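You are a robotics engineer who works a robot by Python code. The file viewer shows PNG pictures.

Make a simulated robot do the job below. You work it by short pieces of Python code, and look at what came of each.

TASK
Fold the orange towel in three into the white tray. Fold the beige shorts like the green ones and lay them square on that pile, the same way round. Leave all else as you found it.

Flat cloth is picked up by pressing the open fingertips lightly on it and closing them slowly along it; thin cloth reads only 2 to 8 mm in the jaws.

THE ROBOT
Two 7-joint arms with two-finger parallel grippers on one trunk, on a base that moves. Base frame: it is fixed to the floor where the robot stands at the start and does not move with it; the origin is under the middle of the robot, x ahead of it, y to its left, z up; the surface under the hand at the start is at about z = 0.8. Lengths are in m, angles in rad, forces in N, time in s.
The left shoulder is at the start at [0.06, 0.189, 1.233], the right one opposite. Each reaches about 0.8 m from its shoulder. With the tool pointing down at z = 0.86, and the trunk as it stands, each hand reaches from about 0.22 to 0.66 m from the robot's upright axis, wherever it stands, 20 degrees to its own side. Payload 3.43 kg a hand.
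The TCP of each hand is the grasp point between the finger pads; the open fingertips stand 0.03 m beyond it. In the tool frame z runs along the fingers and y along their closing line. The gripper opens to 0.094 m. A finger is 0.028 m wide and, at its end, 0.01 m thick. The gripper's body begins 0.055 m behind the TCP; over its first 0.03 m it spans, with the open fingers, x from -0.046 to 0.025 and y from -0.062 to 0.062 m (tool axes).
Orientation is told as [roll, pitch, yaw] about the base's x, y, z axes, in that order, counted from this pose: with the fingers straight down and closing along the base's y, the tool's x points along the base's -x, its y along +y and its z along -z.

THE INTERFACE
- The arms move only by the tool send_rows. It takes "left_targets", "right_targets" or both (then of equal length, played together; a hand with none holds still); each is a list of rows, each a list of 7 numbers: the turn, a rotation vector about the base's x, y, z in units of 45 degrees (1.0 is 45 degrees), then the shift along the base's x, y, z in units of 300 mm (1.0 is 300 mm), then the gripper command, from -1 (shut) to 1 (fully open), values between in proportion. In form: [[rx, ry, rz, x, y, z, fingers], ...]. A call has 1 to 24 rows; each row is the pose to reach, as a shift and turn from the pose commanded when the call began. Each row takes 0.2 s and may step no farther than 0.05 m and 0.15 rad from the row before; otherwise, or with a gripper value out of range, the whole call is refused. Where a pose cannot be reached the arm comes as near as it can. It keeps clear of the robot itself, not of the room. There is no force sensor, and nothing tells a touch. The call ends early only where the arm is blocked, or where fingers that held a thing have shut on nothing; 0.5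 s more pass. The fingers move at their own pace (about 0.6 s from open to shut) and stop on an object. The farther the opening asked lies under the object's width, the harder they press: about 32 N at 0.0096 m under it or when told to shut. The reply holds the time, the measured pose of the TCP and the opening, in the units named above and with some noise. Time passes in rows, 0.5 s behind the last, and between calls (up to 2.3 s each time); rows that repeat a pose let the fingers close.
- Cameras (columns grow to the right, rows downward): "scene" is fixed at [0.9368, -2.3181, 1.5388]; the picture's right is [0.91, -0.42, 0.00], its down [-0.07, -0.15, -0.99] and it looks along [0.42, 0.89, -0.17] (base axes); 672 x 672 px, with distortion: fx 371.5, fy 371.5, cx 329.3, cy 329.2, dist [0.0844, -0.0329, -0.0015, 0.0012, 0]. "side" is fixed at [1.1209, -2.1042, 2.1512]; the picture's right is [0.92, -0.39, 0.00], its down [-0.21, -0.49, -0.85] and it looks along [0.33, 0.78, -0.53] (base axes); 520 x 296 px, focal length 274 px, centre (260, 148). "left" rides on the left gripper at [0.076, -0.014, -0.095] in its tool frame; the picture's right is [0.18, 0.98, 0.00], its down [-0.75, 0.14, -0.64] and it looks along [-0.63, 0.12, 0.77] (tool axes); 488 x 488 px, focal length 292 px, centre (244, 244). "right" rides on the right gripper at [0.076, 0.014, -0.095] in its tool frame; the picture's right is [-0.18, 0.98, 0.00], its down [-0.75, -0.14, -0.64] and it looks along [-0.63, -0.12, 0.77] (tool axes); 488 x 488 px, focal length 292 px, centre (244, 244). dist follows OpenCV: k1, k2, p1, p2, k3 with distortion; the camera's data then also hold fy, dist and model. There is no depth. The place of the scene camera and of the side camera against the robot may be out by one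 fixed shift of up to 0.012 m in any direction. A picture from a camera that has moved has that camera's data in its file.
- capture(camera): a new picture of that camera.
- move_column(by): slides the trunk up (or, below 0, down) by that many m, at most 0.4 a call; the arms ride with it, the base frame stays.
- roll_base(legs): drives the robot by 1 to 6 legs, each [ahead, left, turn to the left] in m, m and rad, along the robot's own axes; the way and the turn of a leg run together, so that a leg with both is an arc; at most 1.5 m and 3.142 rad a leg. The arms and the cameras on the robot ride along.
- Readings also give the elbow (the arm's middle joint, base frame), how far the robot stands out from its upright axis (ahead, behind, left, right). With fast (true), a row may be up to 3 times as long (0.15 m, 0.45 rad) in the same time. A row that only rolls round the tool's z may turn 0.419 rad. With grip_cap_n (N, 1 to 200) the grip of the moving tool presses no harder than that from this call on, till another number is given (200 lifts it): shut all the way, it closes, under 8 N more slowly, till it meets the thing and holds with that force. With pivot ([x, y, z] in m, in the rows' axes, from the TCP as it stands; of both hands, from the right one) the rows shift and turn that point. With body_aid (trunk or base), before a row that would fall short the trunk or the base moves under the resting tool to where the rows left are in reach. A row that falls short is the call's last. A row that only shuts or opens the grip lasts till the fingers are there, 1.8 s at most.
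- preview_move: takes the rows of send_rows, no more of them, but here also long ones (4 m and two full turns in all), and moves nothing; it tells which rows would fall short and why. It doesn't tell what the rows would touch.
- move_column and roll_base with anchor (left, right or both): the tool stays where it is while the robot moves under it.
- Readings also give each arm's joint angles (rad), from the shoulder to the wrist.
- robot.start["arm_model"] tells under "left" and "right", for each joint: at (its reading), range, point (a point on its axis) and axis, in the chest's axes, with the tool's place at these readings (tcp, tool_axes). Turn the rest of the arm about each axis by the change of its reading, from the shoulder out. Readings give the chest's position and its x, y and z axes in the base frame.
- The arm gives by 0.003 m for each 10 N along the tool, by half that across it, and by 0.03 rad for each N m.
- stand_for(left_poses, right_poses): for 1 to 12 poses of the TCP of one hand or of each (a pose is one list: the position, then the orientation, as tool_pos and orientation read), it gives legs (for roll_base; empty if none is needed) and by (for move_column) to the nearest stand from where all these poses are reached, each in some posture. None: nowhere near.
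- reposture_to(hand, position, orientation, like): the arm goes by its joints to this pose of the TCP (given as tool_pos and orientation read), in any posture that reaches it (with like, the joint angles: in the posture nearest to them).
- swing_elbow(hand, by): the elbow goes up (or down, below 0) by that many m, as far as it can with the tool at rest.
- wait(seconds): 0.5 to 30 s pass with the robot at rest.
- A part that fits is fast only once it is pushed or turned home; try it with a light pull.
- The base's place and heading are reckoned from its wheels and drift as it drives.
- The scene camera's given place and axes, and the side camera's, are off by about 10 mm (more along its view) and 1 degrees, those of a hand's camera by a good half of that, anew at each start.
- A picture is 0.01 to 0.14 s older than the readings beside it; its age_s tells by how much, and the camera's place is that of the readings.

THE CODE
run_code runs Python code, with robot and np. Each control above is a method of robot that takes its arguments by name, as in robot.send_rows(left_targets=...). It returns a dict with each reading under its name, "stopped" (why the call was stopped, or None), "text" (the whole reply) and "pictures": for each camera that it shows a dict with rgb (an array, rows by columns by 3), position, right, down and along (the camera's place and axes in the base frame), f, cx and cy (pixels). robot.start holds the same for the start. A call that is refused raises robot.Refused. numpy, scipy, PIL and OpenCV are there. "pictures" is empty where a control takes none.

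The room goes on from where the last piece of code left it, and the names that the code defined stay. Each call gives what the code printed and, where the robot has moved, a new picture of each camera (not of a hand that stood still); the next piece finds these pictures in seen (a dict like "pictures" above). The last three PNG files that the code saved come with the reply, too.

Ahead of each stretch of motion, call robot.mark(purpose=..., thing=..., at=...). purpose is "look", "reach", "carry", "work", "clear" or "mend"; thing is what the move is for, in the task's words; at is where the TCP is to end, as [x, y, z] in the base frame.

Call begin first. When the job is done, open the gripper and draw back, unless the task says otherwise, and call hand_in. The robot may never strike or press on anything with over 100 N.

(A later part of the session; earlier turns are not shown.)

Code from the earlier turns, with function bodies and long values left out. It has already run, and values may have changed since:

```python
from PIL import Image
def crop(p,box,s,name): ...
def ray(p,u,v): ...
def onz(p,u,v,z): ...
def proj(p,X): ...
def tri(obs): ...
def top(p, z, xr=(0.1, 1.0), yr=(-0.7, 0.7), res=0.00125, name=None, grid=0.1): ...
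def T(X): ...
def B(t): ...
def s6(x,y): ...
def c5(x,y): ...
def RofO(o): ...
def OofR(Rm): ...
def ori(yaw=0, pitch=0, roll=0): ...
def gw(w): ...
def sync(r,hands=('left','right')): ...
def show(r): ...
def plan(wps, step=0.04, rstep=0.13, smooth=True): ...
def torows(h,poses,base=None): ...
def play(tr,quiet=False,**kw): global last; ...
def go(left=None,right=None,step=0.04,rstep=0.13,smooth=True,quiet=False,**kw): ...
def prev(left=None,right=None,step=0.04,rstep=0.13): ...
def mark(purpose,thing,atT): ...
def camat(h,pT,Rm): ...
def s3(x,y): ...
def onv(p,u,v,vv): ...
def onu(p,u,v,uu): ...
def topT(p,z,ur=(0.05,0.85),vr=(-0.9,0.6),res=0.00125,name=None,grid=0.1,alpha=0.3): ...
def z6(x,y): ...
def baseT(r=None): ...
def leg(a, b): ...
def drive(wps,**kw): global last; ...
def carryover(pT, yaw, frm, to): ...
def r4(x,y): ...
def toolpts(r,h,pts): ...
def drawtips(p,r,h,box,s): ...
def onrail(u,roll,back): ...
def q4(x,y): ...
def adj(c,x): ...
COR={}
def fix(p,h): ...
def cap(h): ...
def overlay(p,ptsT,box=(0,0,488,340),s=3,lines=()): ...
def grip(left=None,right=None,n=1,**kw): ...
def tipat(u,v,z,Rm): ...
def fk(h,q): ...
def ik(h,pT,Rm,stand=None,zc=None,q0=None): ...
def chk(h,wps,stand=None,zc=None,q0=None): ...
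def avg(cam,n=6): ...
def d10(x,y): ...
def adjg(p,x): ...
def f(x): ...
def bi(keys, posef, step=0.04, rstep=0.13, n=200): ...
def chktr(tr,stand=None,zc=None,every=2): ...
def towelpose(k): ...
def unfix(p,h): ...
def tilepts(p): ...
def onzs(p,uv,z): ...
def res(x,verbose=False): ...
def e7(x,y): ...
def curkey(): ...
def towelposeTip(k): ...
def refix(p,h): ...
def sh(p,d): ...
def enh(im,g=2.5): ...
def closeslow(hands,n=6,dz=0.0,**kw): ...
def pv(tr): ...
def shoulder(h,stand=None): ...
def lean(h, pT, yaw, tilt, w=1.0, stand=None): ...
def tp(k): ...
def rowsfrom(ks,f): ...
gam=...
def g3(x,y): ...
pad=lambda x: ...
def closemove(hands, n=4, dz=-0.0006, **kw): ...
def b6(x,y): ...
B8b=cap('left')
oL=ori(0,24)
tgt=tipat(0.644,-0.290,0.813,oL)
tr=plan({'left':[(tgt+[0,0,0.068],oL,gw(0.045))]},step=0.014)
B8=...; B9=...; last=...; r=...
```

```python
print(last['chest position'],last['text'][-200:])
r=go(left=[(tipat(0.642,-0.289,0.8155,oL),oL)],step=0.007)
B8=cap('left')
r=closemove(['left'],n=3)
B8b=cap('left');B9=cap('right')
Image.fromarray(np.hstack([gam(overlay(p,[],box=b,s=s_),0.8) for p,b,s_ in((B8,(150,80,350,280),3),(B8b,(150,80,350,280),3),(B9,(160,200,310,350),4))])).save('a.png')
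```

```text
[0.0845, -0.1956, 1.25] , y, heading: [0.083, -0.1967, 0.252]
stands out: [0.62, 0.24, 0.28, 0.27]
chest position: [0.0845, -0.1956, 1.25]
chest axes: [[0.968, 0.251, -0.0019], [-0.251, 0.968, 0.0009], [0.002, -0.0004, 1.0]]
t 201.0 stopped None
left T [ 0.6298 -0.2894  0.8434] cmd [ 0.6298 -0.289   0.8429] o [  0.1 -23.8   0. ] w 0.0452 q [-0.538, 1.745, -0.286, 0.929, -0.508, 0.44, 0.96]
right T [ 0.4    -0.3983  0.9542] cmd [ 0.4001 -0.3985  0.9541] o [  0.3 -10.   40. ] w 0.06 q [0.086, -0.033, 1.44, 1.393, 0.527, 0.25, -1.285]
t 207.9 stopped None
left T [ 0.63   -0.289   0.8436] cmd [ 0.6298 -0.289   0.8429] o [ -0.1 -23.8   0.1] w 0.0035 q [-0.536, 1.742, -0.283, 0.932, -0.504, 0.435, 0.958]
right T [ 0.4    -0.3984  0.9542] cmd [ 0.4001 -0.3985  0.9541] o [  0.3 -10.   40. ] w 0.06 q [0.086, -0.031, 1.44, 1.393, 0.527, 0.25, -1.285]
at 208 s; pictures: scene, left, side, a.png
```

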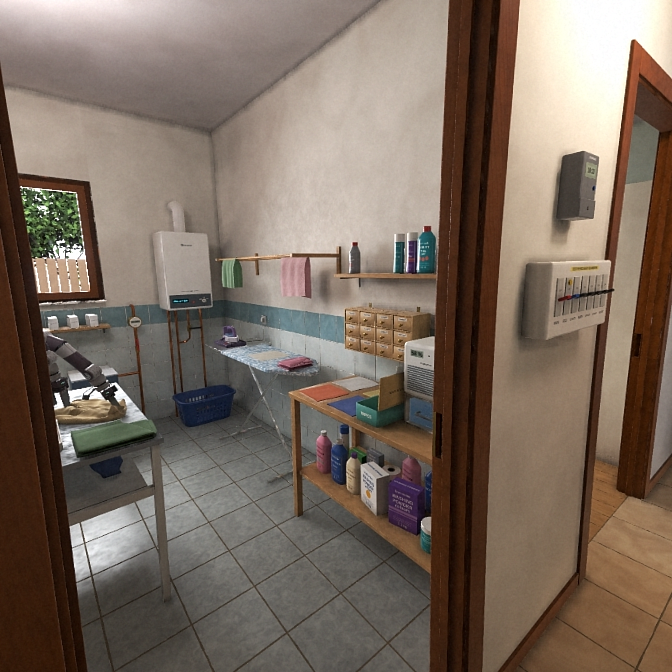

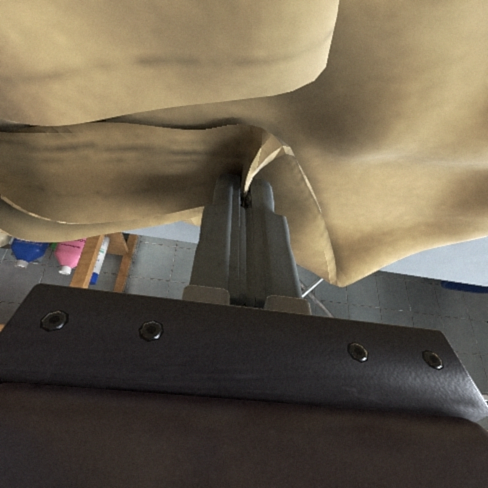

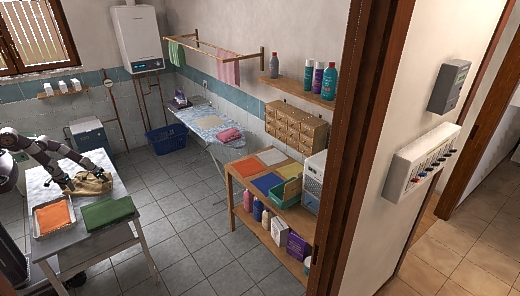

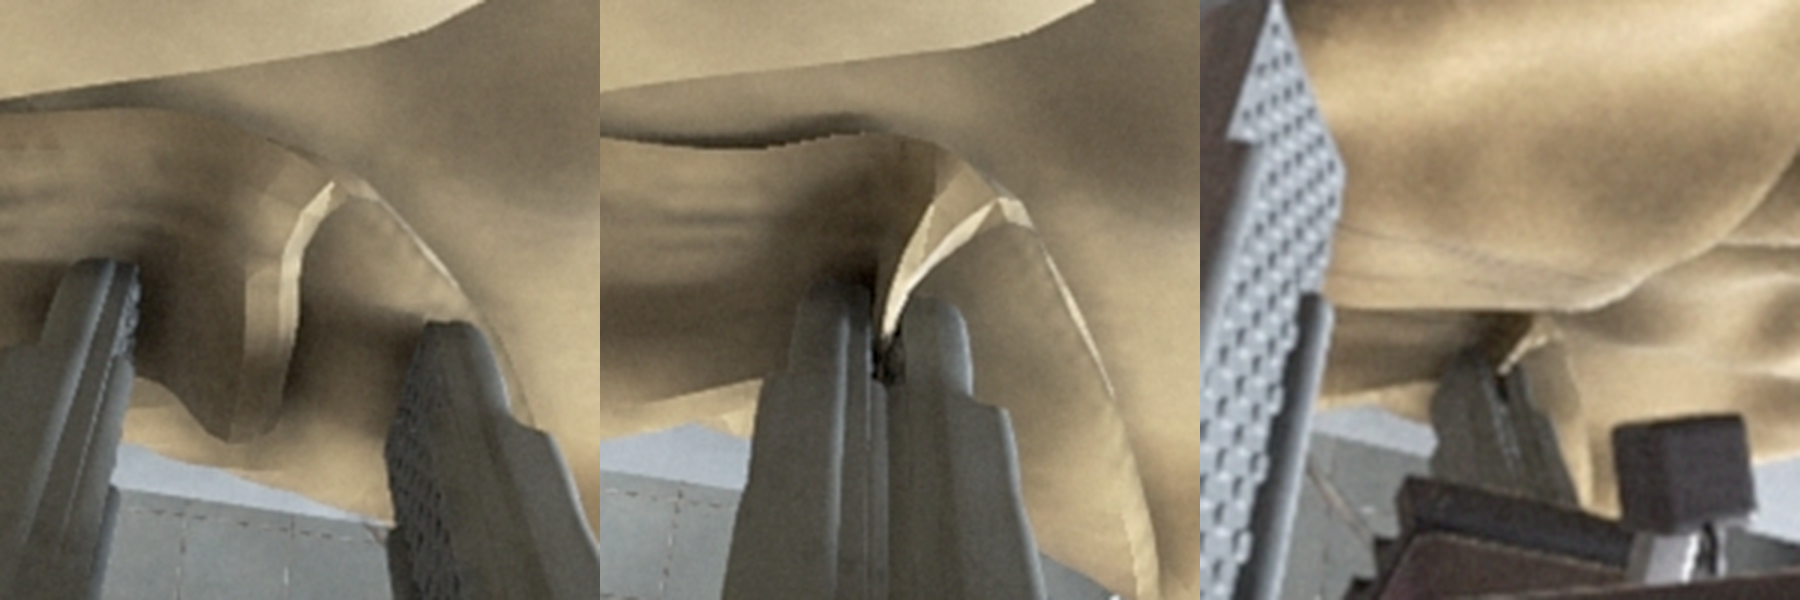

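```python
mark('work','beige shorts',(0.50,0.0,1.16))
tr=plan({'left':[((0.615,-0.26,0.92),ori(0,24)),((0.555,-0.13,1.06),ori(0,24)),((0.50,0.0,1.16),ori(0,24))]},step=[0.022,0.03,0.03])
if pv(tr):
    r=play(tr)
    B8=cap('left');B9=cap('right');SD5=adjg(avg('side',2),COR['side']);SC=avg('scene',2)
    Image.fromarray(np.hstack([gam(overlay(SD5,[],box=(30,110,130,210),s=7),0.7),gam(overlay(SC,[],box=(40,330,140,430),s=7),0.7)])).save('b.png')
```

```text
17 every row is in reach
t 211.9 stopped None
left T [5.0050e-01 2.0000e-04 1.1603e+00] cmd [0.5  0.   1.16] o [  0.  -23.9   0. ] w 0.0035 q [0.059, 0.436, -0.227, 2.279, 0.11, 0.236, -0.164]
right T [ 0.4003 -0.3974  0.9542] cmd [ 0.4001 -0.3985  0.9541] o [ 0.3 -9.9 40. ] w 0.06 q [0.086, -0.028, 1.436, 1.391, 0.525, 0.251, -1.283]
at 213 s; pictures: scene, left, side, b.png
```

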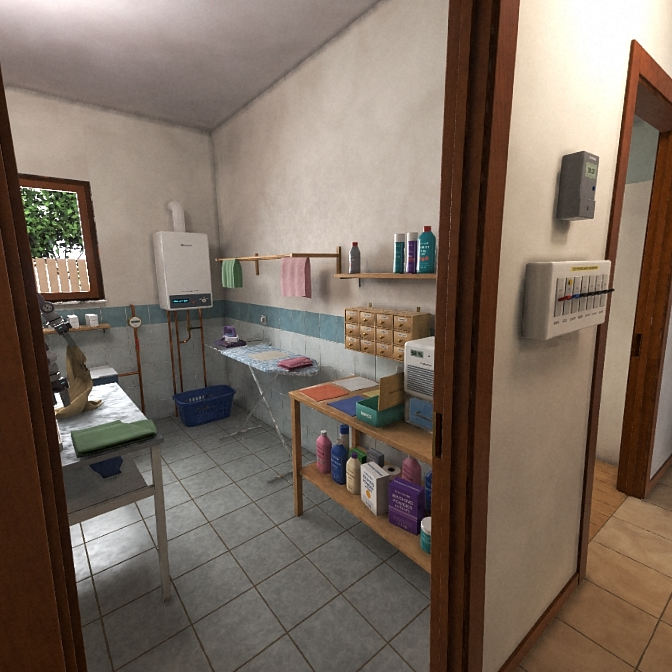

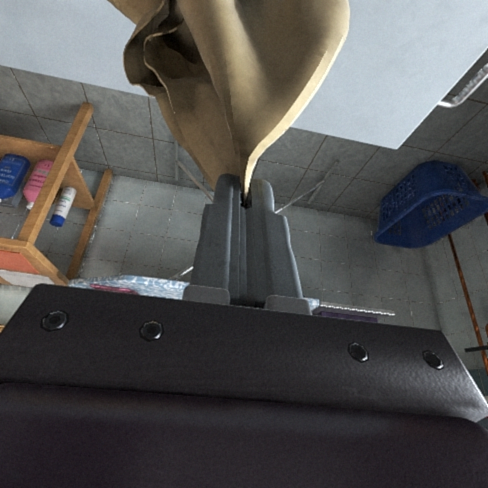

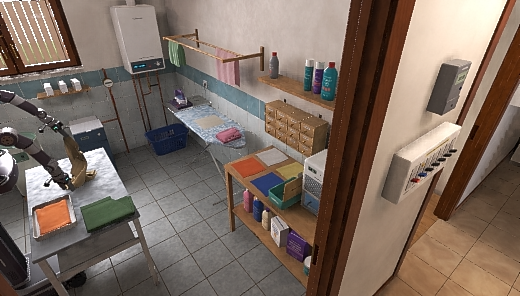

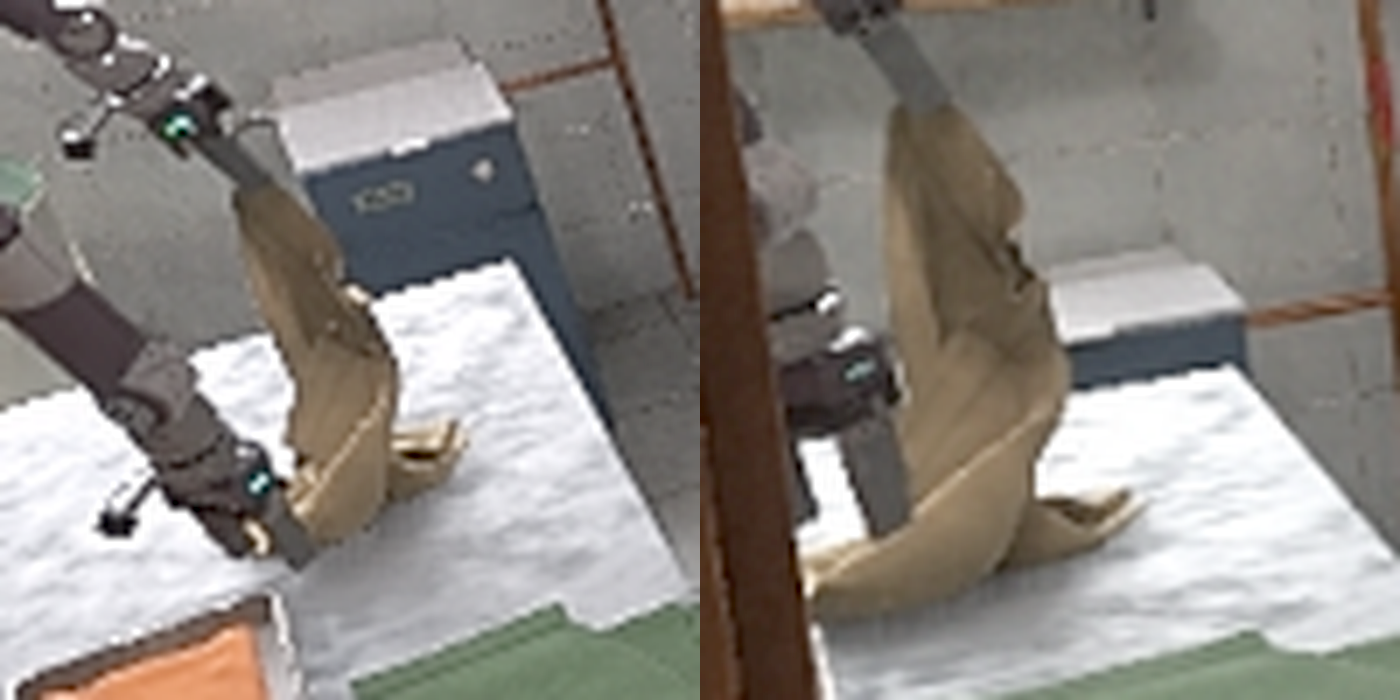

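```python
B8=fix(avg('left',4),'left');B9=fix(avg('right',4),'right')
Image.fromarray(np.hstack([gam(overlay(B8,[],box=(90,0,290,200),s=4),0.7),gam(overlay(B9,[],box=(288,150,488,350),s=4),0.7)])).save('a.png')
```

```text
at 213 s; pictures: a.png
```

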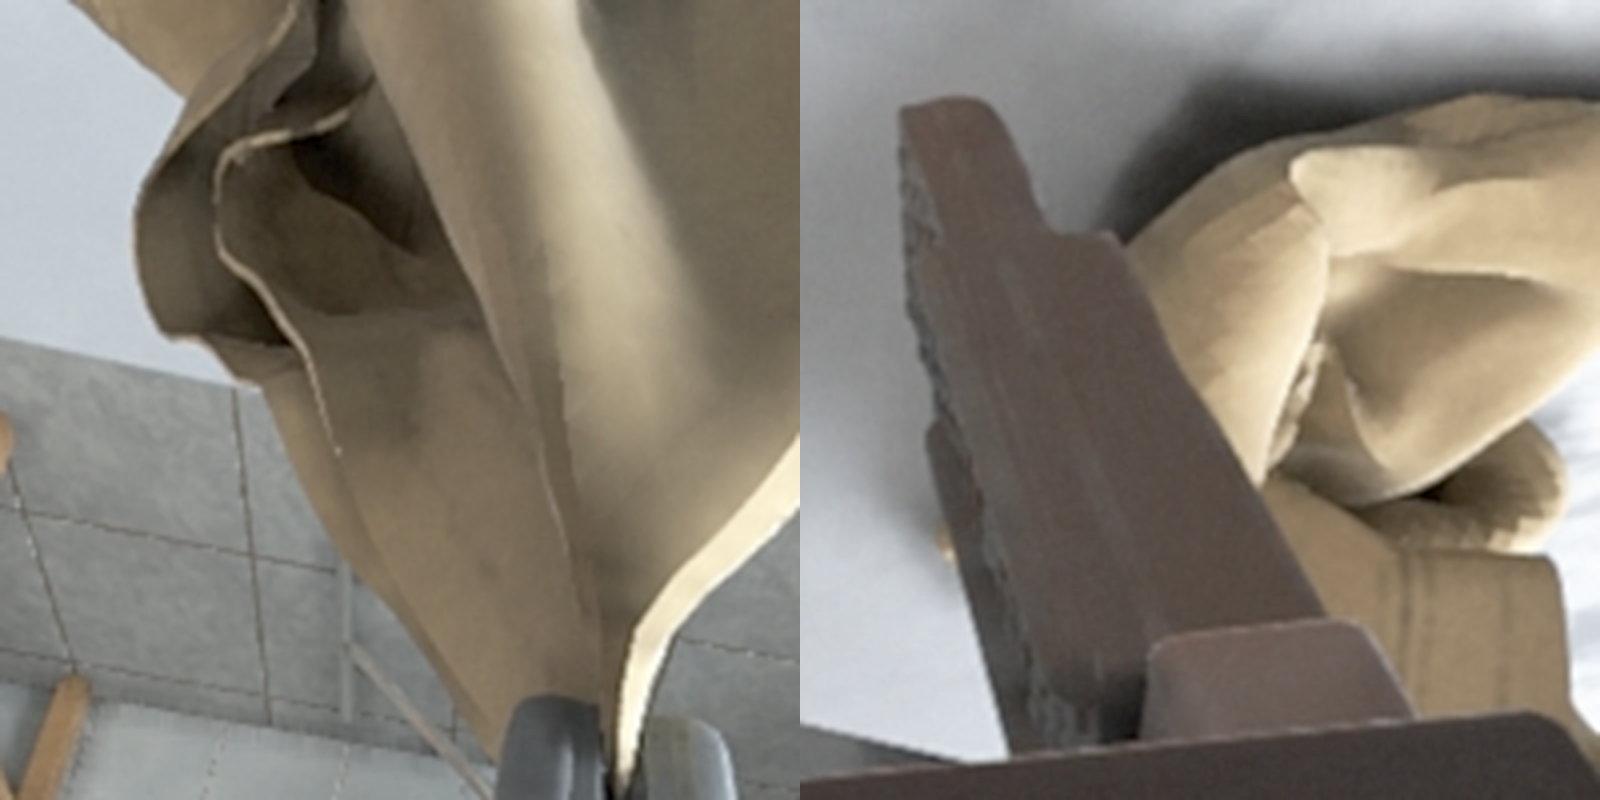

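```python
for vv in(-0.15,-0.1,-0.05,0): print(T(onv(B9,477,290,vv)).round(3))
mark('reach','beige shorts',(0.36,-0.1,0.92))
oR=ori(52,28)
tr=plan({'right':[((0.345,-0.235,0.975),oR,gw(0.07))]},step=0.03)
if pv(tr):
    r=play(tr)
    B10=fix(avg('right',4),'right')
    Image.fromarray(gam(overlay(B10,[],box=(60,0,460,340),s=3),0.7)).save('a.png')
```

```text
[ 0.416 -0.15   0.893]
[ 0.432 -0.1    0.871]
[ 0.448 -0.05   0.849]
[0.464 0.    0.826]
6 every row is in reach
t 215.0 stopped None
left T [5.0030e-01 5.0000e-04 1.1602e+00] cmd [0.5  0.   1.16] o [  0.1 -23.9   0. ] w 0.0035 q [0.059, 0.442, -0.223, 2.281, 0.106, 0.225, -0.161]
right T [ 0.3452 -0.2345  0.9751] cmd [ 0.345 -0.235  0.975] o [  0.  -28.   51.7] w 0.0699 q [-0.424, -0.318, 1.632, 1.585, 2.306, 0.293, -2.752]
at 215 s; pictures: scene, right, side, a.png
```

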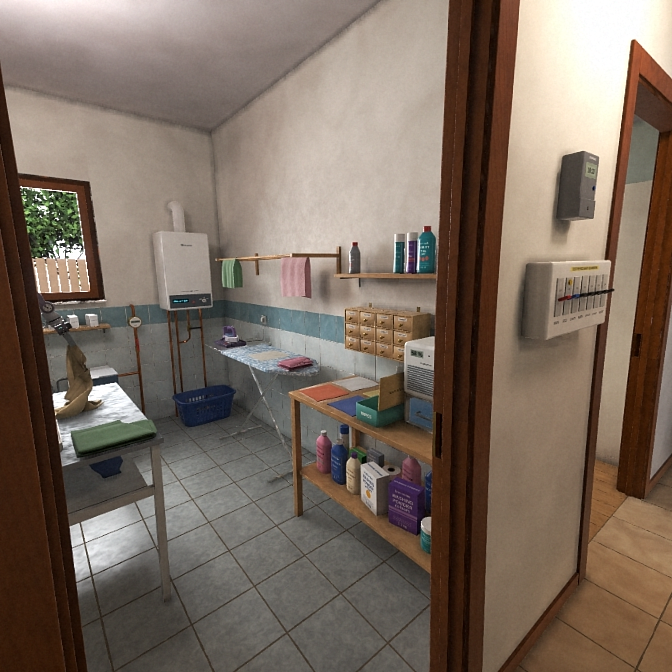

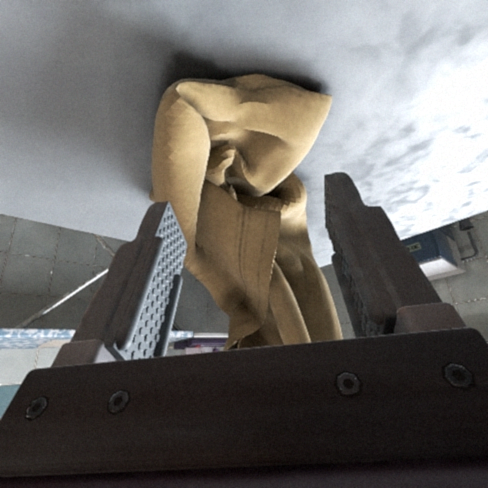

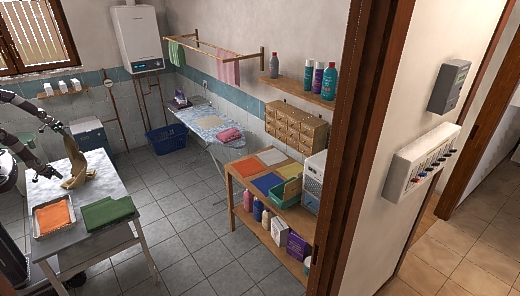

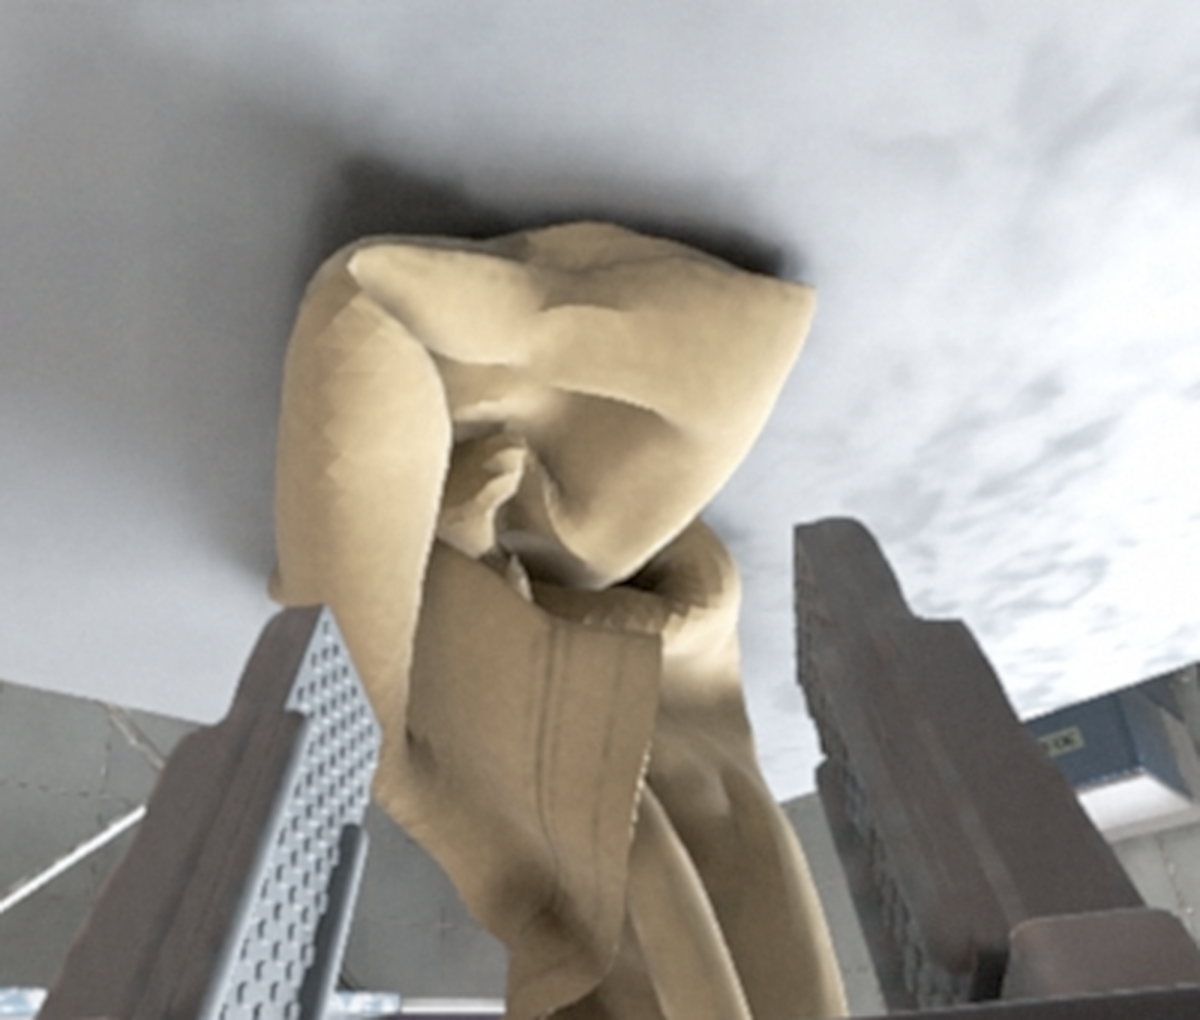

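```python
print(tri([(B9,477,290),(B10,280,211)]))
print(tri([(B9,439,287),(B10,244,206)]))
from PIL import Image
C1=cap('right'); C1l=cap('left')
S1=avg('side',3); SC1=avg('scene',3)
Image.fromarray(np.hstack([C1['rgb'],C1l['rgb']])).resize((1464,732),Image.LANCZOS).save('a.png')
Image.fromarray(S1['rgb'].astype(np.uint8)).resize((1300,740),Image.LANCZOS).save('b.png')
Image.fromarray(SC1['rgb'].astype(np.uint8)).resize((1008,1008),Image.LANCZOS).save('c.png')
show(last)
```

```text
(array([0.44421325, 0.0144694 , 0.8696831 ]), [array([0.2, 0.9]), array([ 0. , -0.9])])
(array([ 0.47098465, -0.01177599,  0.86448064]), [array([0.2, 1.1]), array([ 0. , -1.2])])
t 215.0 stopped None
left T [5.0030e-01 5.0000e-04 1.1602e+00] cmd [0.5  0.   1.16] o [  0.1 -23.9   0. ] w 0.0035 q [0.059, 0.442, -0.223, 2.281, 0.106, 0.225, -0.161]
right T [ 0.3452 -0.2345  0.9751] cmd [ 0.345 -0.235  0.975] o [  0.  -28.   51.7] w 0.0699 q [-0.424, -0.318, 1.632, 1.585, 2.306, 0.293, -2.752]
at 215 s; pictures: a.png, b.png, c.png
```

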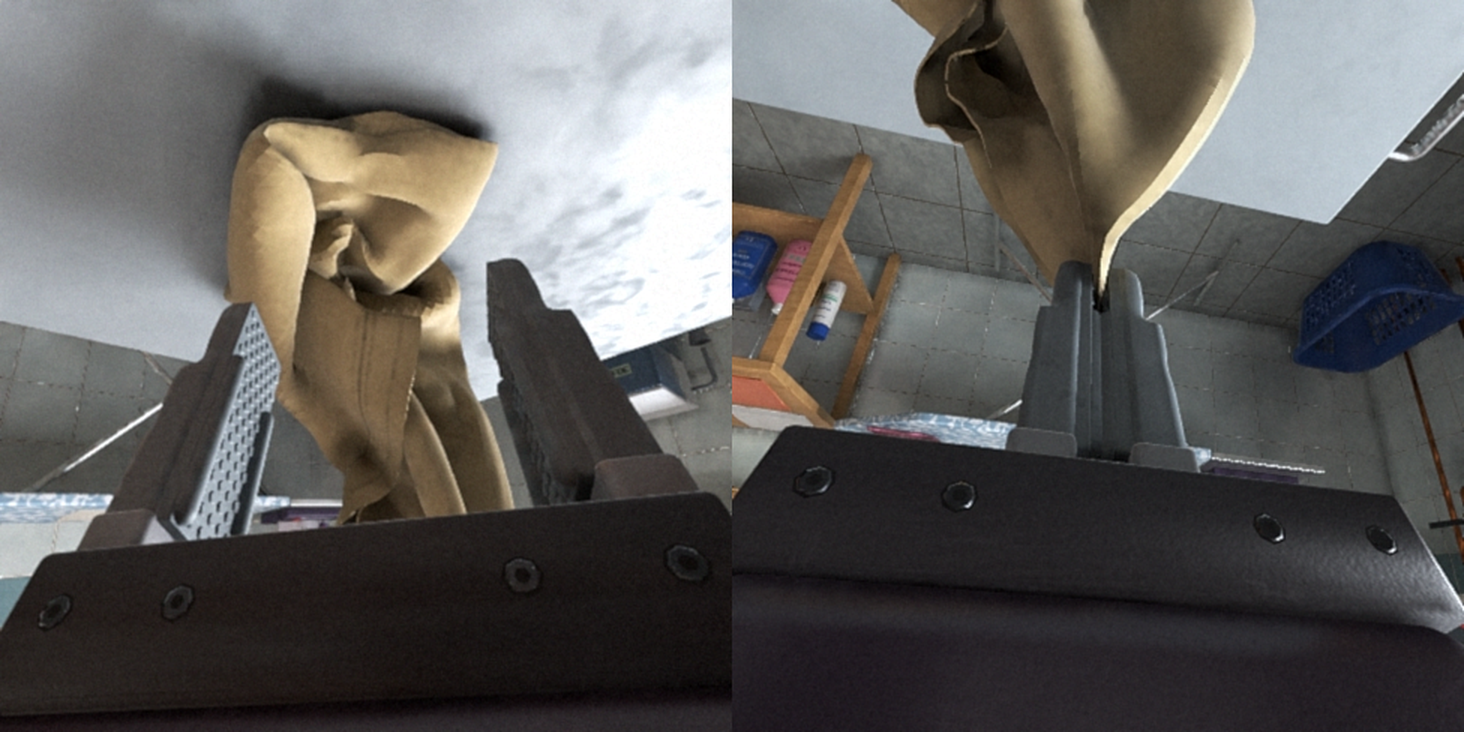

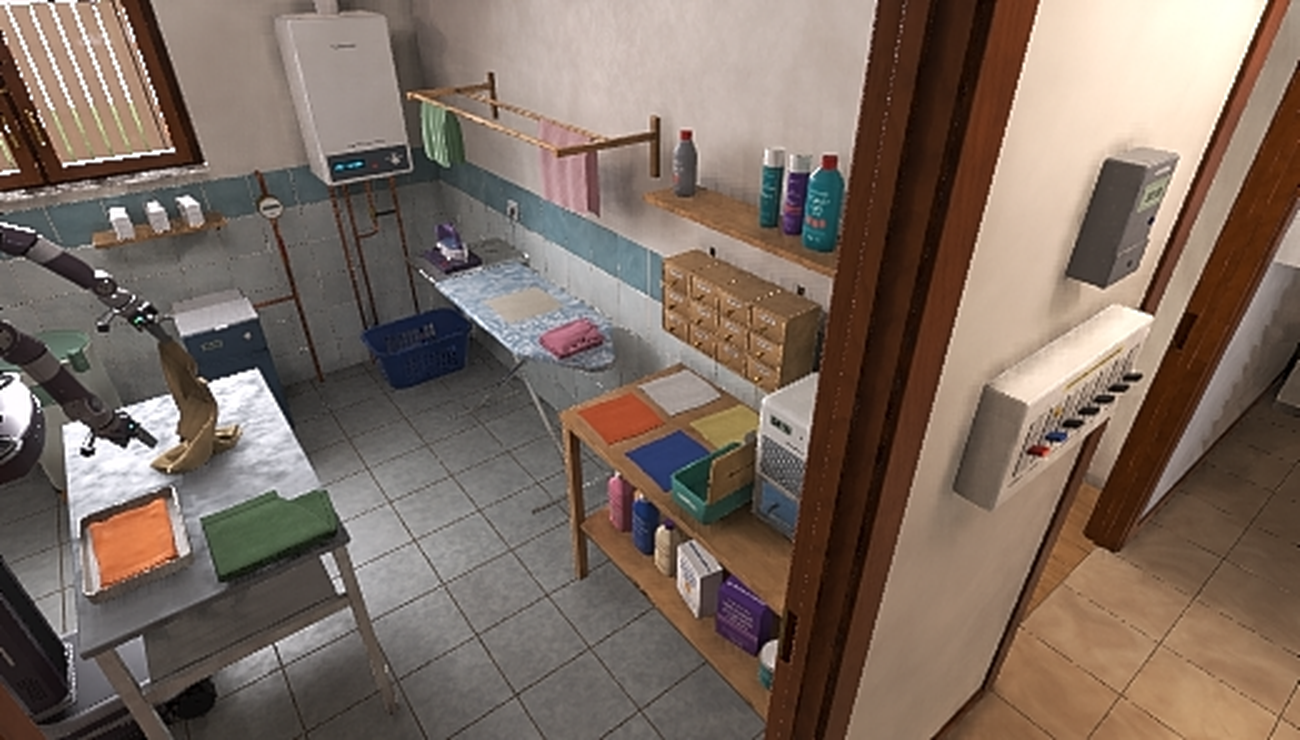

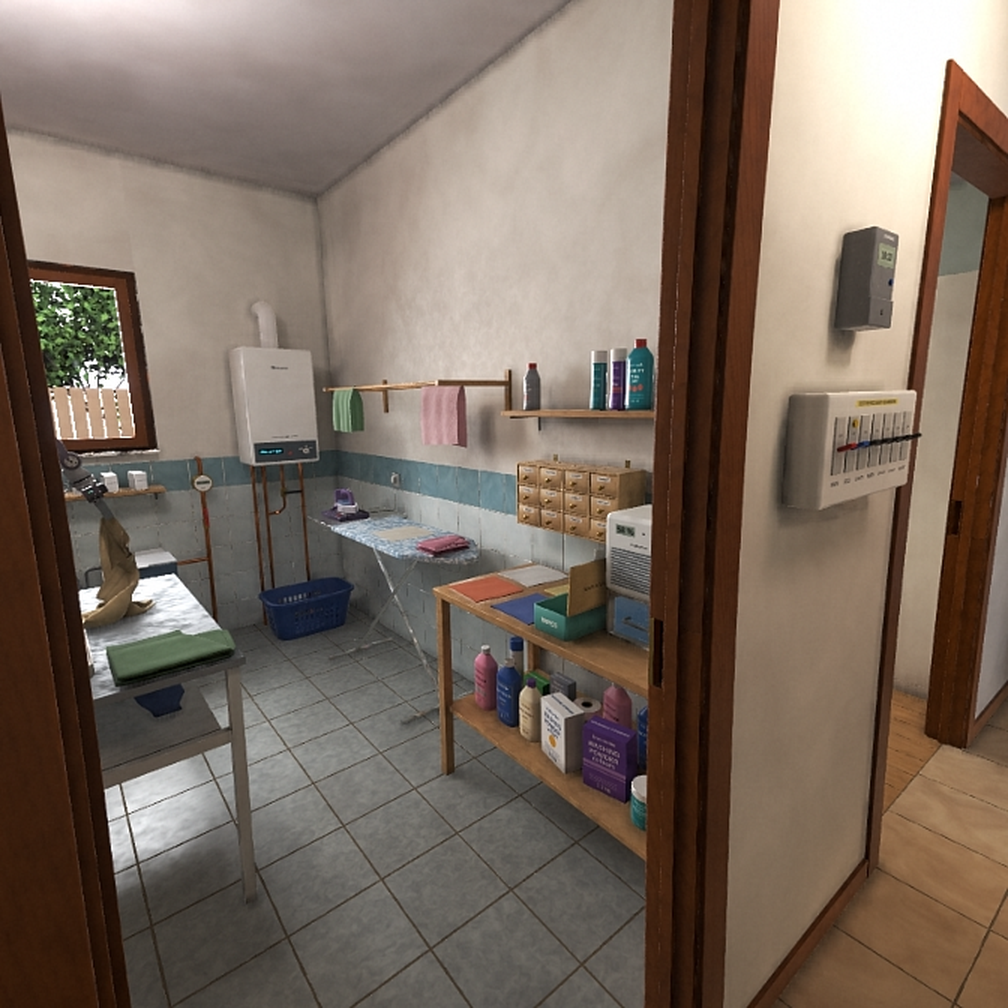

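```python
def big(p,box,s):
    im=Image.fromarray(np.clip(p['rgb'],0,255).astype(np.uint8)).crop(box)
    return im.resize((int(im.width*s),int(im.height*s)),Image.LANCZOS)
import inspect
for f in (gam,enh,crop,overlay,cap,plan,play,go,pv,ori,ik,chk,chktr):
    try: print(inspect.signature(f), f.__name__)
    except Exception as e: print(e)
a=big(B9,(248,130,488,430),3.2); b=big(B10,(130,60,370,360),3.2)
Image.fromarray(np.hstack([np.array(a),np.array(b)])[::-1,::-1]).save('a.png')
a=big(S1,(40,110,130,210),8); b=big(SC1,(40,310,130,410+10),8).crop((0,80,720,880))
Image.fromarray(np.hstack([np.array(a),np.array(b)])).save('b.png')
print(T(B9['position']),T(B10['position']))
```

```text
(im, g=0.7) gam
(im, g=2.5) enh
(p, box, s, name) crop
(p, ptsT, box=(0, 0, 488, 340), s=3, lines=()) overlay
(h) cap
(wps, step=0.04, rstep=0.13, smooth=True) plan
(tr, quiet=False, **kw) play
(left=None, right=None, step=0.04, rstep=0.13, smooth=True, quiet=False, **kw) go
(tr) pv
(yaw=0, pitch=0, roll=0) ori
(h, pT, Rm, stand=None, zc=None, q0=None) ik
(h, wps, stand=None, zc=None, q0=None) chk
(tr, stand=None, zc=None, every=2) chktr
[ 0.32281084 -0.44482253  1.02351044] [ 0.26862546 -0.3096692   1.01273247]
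at 215 s; pictures: a.png, b.png
```

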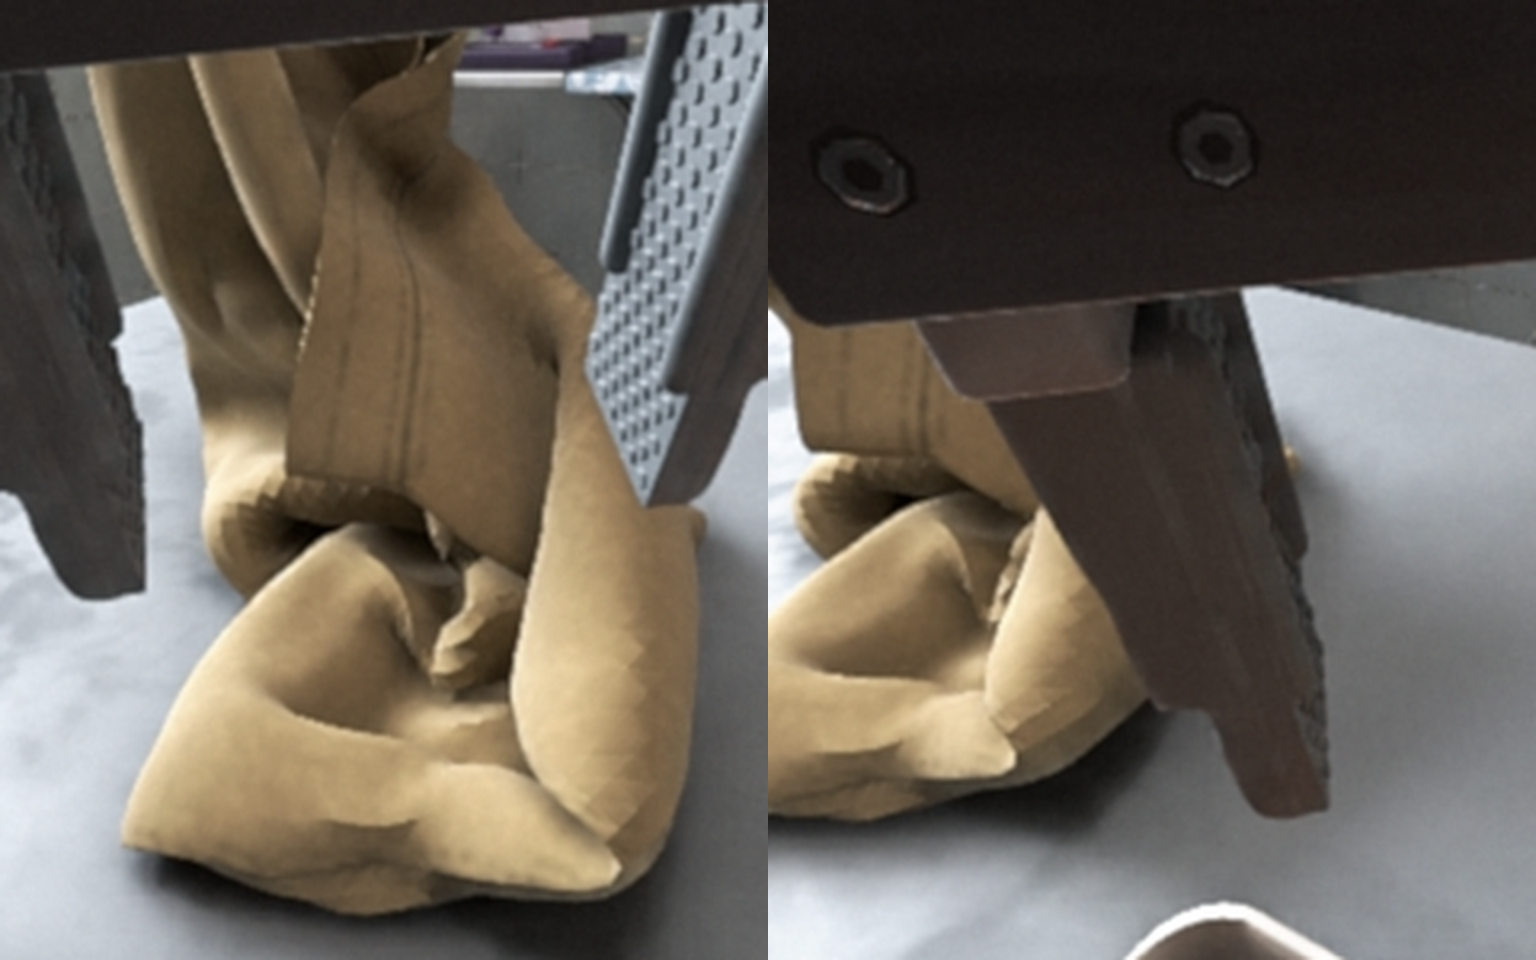

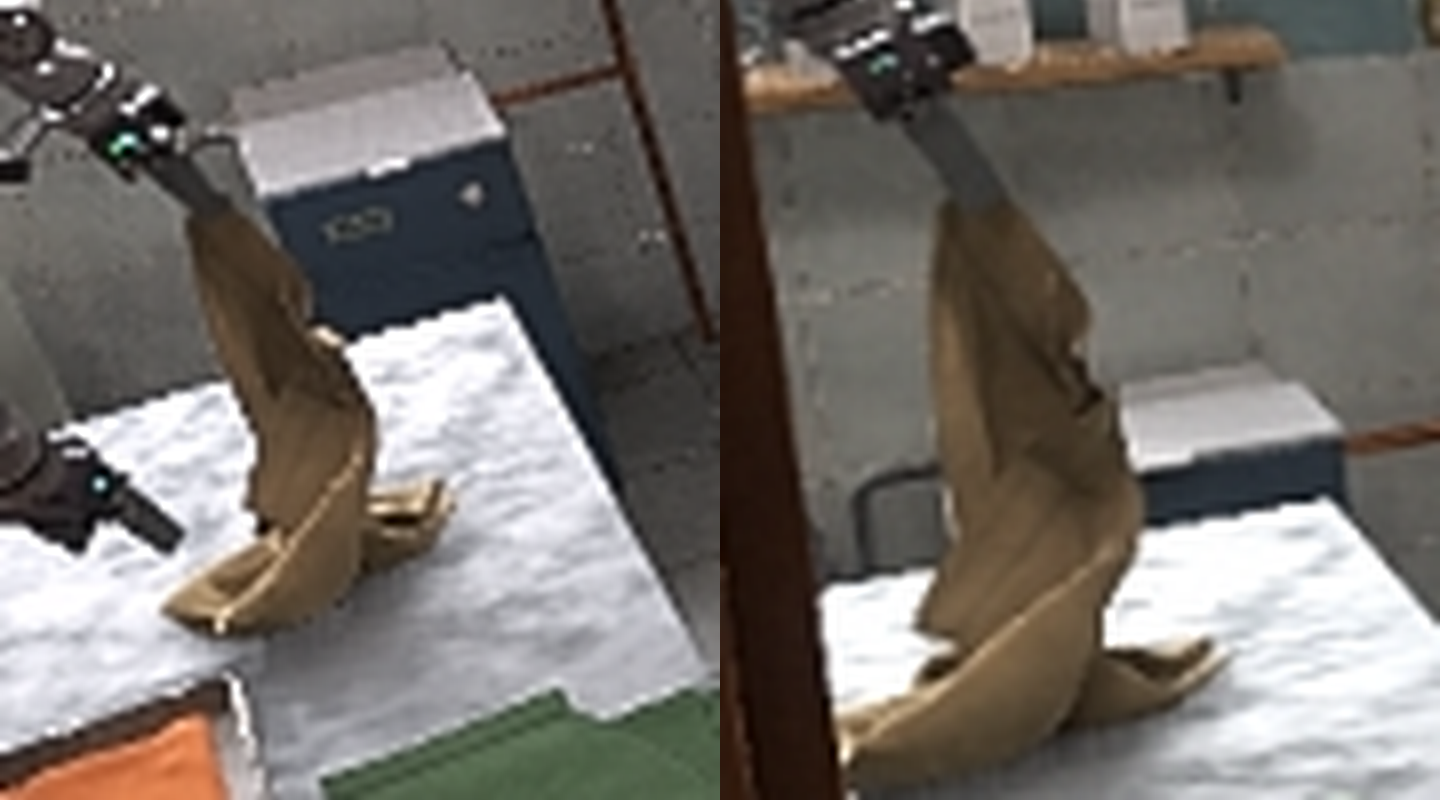

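```python
am=robot.start['arm_model']
for h in ('left','right'):
    print(h,[np.round(j['range'],2).tolist() for j in am[h]['joints']] if 'joints' in am[h] else am[h].keys())
print(baseT(), [k for k in last.keys()])
print(ik('right',[0.458,0,0.89],ori(-20,60),stand=(-0.05,-0.05,0),zc=1.25))
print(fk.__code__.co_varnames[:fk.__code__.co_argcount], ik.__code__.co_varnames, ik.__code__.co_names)
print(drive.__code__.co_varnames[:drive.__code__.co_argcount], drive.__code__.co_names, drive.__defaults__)
```

```text
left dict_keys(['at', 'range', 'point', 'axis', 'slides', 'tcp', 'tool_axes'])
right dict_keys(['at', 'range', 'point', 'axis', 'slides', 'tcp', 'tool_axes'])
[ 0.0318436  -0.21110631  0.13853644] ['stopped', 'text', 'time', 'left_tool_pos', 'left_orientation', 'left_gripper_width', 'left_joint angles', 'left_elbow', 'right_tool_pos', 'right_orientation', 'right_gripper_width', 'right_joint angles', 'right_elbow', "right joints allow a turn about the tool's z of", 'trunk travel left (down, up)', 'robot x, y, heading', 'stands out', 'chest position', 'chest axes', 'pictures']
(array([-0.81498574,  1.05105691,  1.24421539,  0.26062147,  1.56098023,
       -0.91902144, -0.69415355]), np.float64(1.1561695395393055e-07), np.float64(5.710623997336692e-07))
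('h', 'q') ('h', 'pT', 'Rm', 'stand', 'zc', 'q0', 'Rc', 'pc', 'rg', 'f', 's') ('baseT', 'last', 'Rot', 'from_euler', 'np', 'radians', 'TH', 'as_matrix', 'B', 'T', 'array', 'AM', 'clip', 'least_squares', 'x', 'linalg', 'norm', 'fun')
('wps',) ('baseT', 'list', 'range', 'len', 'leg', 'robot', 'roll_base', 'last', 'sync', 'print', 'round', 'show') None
at 215 s; pictures: none, as the robot has not moved
```

```python
np.set_printoptions(precision=3,suppress=True)
for h in ('left','right'): print(h,np.round(am[h]['range'],2).tolist())
print(last['trunk travel left (down, up)'], last['chest position'], T(last['right_elbow']), T(last['left_elbow']))
rng=np.random.default_rng(0)
def sols(h,pT,Rm,stand,zc,n=25):
    rg=np.array(am[h]['range']); out=[]
    for i in range(n):
        q0=rg[:,0]+(rg[:,1]-rg[:,0])*rng.uniform(0.1,0.9,7)
        q,e1,e2=ik(h,pT,Rm,stand=stand,zc=zc,q0=q0)
        if e1<0.002 and e2<0.02:
            m=np.min(np.minimum(q-rg[:,0],rg[:,1]-q)); out.append((m,q))
    out.sort(key=lambda x:-x[0]); return out
for st in [(-0.05,-0.05,0),(-0.05,0.05,0),(0.032,-0.211,0)]:
  for yaw,pit in [(-20,60),(0,60),(0,45),(20,60)]:
    s=sols('right',[0.458,0,0.89],ori(yaw,pit),st,1.25,12)
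    print(st,yaw,pit,len(s),[(round(m,2),np.round(q,2).tolist()) for m,q in s[:2]])
```

```text
left [[-2.25, 2.25], [-0.31, 2.71], [-0.45, 1.66], [0.03, 2.57], [-2.86, 2.86], [-2.01, 0.96], [-3.0, 3.0]]
right [[-2.25, 2.25], [-0.31, 2.71], [-0.45, 1.66], [0.03, 2.57], [-2.86, 2.86], [-2.01, 0.96], [-3.0, 3.0]]
[-0.822, 0.168] [0.0834, -0.1947, 1.2531] [ 0.194 -0.351  1.411] [ 0.226 -0.012  1.544]
(-0.05, -0.05, 0) -20 60 9 [(np.float64(1.0), [-0.81, 1.21, 0.58, 1.04, 1.36, -0.95, -0.36]), (np.float64(0.87), [-0.81, 1.28, 0.42, 1.17, 1.33, -0.96, -0.31])]
(-0.05, -0.05, 0) 0 60 9 [(np.float64(0.99), [-0.72, 1.17, 0.54, 1.33, 0.77, -0.97, -0.09]), (np.float64(0.97), [-0.72, 1.18, 0.52, 1.35, 0.77, -0.97, -0.08])]
(-0.05, -0.05, 0) 0 45 11 [(np.float64(0.98), [-0.67, 1.06, 0.53, 1.34, 0.84, -0.63, -0.22]), (np.float64(0.96), [-0.67, 0.98, 0.69, 1.21, 0.88, -0.6, -0.28])]
(-0.05, -0.05, 0) 20 60 8 [(np.float64(0.99), [-0.56, 1.09, 0.66, 1.36, 0.22, -1.01, -0.01]), (np.float64(0.73), [-0.56, 1.28, 0.27, 1.63, 0.21, -1.09, 0.01])]
(-0.05, 0.05, 0) -20 60 9 [(np.float64(0.94), [-0.62, 1.18, 0.49, 1.44, 0.98, -1.02, -0.04]), (np.float64(0.77), [-0.62, 1.0, 0.89, 1.11, 1.04, -0.97, -0.14])]
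(-0.05, 0.05, 0) 0 60 10 [(np.float64(0.92), [-0.47, 1.04, 0.74, 1.41, 0.46, -1.09, 0.03]), (np.float64(0.9), [-0.47, 1.08, 0.66, 1.47, 0.46, -1.11, 0.04])]
(-0.05, 0.05, 0) 0 45 11 [(np.float64(0.9), [-0.43, 0.9, 0.76, 1.41, 0.47, -0.71, -0.05]), (np.float64(0.89), [-0.43, 1.06, 0.43, 1.64, 0.43, -0.78, -0.0])]
(-0.05, 0.05, 0) 20 60 12 [(np.float64(0.84), [-0.27, 1.0, 0.82, 1.4, -0.07, -1.12, -0.01]), (np.float64(0.78), [-0.27, 1.23, 0.37, 1.72, -0.07, -1.22, -0.01])]
(0.032, -0.211, 0) -20 60 8 [(np.float64(0.64), [-1.16, 1.58, 0.21, 0.68, 1.88, -1.13, -0.76]), (np.float64(0.6), [-1.16, 1.6, 0.15, 0.73, 1.87, -1.13, -0.75])]
(0.032, -0.211, 0) 0 60 11 [(np.float64(0.9), [-1.13, 1.3, 0.48, 0.93, 1.4, -0.92, -0.49]), (np.float64(0.88), [-1.13, 1.32, 0.43, 0.98, 1.39, -0.92, -0.47])]
(0.032, -0.211, 0) 0 45 10 [(np.float64(0.68), [-1.06, 1.1, 0.76, 0.72, 1.72, -0.67, -0.85]), (np.float64(0.66), [-1.06, 1.31, 0.21, 1.2, 1.54, -0.67, -0.63])]
(0.032, -0.211, 0) 20 60 8 [(np.float64(0.98), [-1.04, 1.2, 0.53, 1.18, 0.8, -0.88, -0.19]), (np.float64(0.7), [-1.04, 1.33, 0.24, 1.39, 0.77, -0.91, -0.14])]
at 215 s; pictures: none, as the robot has not moved
```

```python
st=(-0.05,-0.05,0)
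Rg=ori(-28,60)
pre=np.array([0.385,0.042,0.94])
s=sols('right',pre,Rg,st,1.25,20)
for m,q in s[:4]: print(round(m,2),q)
qg=s[0][1]; q0=np.array(last['right_joint angles'])
print(fk('right',q0))
Rc=np.array(last['chest axes']); print(Rc)
from scipy.spatial.transform import Rotation as Rot
def fkT(h,q,stand=None,zc=None):
    # tool pose in table frame for a given stand
    bs=baseT(); 
    p,Rm=fk(h,q)[:2]
    if stand is None: stand=bs
    pc=T(last['chest position']); off=pc[:2]-bs[:2]
    a=np.radians(stand[2]-bs[2]); Rz=Rot.from_euler('z',a).as_matrix()
    pc2=np.array([*(np.array(stand[:2])+(Rz[:2,:2]@off)),pc[2] if zc is None else zc])
    Rs=Rot.from_euler('z',np.radians(stand[2])).as_matrix()
    return pc2+Rs@p, Rs@Rm
print(fkT('right',q0)[0], T(last['right_tool_pos']))
for t in np.linspace(0,1,11):
    p,Rm=fkT('right',q0+(qg-q0)*t,st)
    print(round(t,1),p,Rm[:,2], p+Rm@np.array([0.076,0.014,-0.095]))
```

```text
0.94 [-1.028  1.037  0.648  1.065  1.741 -1.069 -0.451]
0.93 [-1.028  1.007  0.723  0.999  1.753 -1.073 -0.475]
0.83 [-1.028  0.97   0.823  0.904  1.769 -1.079 -0.51 ]
0.75 [-1.028  1.191  0.296  1.338  1.7   -1.058 -0.366]
(array([ 0.311, -0.027, -0.277]), array([[-0.55 , -0.782,  0.294],
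       [-0.69 ,  0.624,  0.368],
       [-0.471, -0.001, -0.882]]), array([[ 0.058, -0.189, -0.1  ],
       [ 0.058, -0.189,  0.   ],
       [ 0.013, -0.21 ,  0.151],
       [ 0.161, -0.143,  0.158],
       [ 0.21 , -0.121,  0.083],
       [ 0.251, -0.102, -0.096],
       [ 0.272, -0.077, -0.158]]))
[[ 0.968  0.251 -0.001]
 [-0.251  0.968 -0.   ]
 [ 0.001  0.001  1.   ]]
[ 0.344 -0.235  0.976] [ 0.345 -0.235  0.975]
0.0 [ 0.262 -0.075  0.976] [ 0.294  0.368 -0.882] [ 0.182 -0.154  1.024]
0.1 [ 0.27  -0.072  0.968] [ 0.251  0.269 -0.93 ] [ 0.185 -0.137  1.028]
0.2 [ 0.28  -0.069  0.96 ] [ 0.233  0.16  -0.959] [ 0.192 -0.117  1.029]
0.3 [ 0.294 -0.065  0.953] [ 0.24   0.047 -0.97 ] [ 0.2   -0.094  1.026]
0.4 [ 0.309 -0.059  0.947] [ 0.271 -0.064 -0.96 ] [ 0.21  -0.069  1.018]
0.5 [ 0.326 -0.05   0.942] [ 0.326 -0.167 -0.931] [ 0.222 -0.041  1.007]
0.6 [ 0.343 -0.038  0.94 ] [ 0.399 -0.255 -0.881] [ 0.234 -0.012  0.991]
0.7 [ 0.358 -0.022  0.938] [ 0.485 -0.326 -0.811] [0.248 0.018 0.973]
0.8 [ 0.372 -0.003  0.939] [ 0.579 -0.375 -0.724] [0.262 0.049 0.955]
0.9 [0.381 0.019 0.94 ] [ 0.675 -0.402 -0.619] [0.275 0.081 0.938]
1.0 [0.386 0.044 0.943] [ 0.765 -0.407 -0.5  ] [0.286 0.113 0.925]
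at 215 s; pictures: none, as the robot has not moved
```

```python
mark('reach','beige shorts, free waist corner',[0.458,0.005,0.89])
b=baseT()
a=np.radians(b[2]); d=np.array([-0.05,-0.05])-b[:2]
lg=[[float(d[0]*np.cos(a)+d[1]*np.sin(a)),float(-d[0]*np.sin(a)+d[1]*np.cos(a)),float(-a)]]
r=robot.roll_base(legs=lg,anchor='left'); last=r; sync(r); show(r); print(baseT())
if r['stopped'] is None:
    r=robot.reposture_to(hand='right',position=[float(x) for x in B(pre)],orientation=[float(x) for x in OofR(Rg)],like=[float(x) for x in qg])
    last=r; sync(r); show(r)
B11=cap('right')
Image.fromarray(B11['rgb'][::-1,::-1]).resize((1220,1220),Image.LANCZOS).save('a.png')
print(proj(B11,[0.444,0.0145,0.87]))
```

```text
t 219.3 stopped None
left T [0.501 0.002 1.161] cmd [0.501 0.002 1.161] o [ -0.1 -23.8  -0. ] w 0.0035 q [-0.332, 0.707, -0.253, 1.84, -0.291, 0.468, 0.564]
right T [ 0.264 -0.074  0.974] cmd [ 0.264 -0.074  0.974] o [  0.  -28.   51.6] w 0.0699 q [-0.424, -0.321, 1.637, 1.583, 2.309, 0.293, -2.756]
[-0.051 -0.051  0.139]
t 222.2 stopped None
left T [0.501 0.003 1.161] cmd [0.501 0.003 1.161] o [ -0.1 -23.9  -0. ] w 0.0035 q [-0.332, 0.703, -0.253, 1.841, -0.293, 0.466, 0.565]
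right T [0.385 0.043 0.94 ] cmd [0.385 0.043 0.94 ] o [  0.  -59.8 -28. ] w 0.0699 q [-1.028, 1.03, 0.656, 1.082, 1.731, -1.066, -0.428]
[117.249 154.85 ]
at 223 s; pictures: scene, right, side, a.png
```

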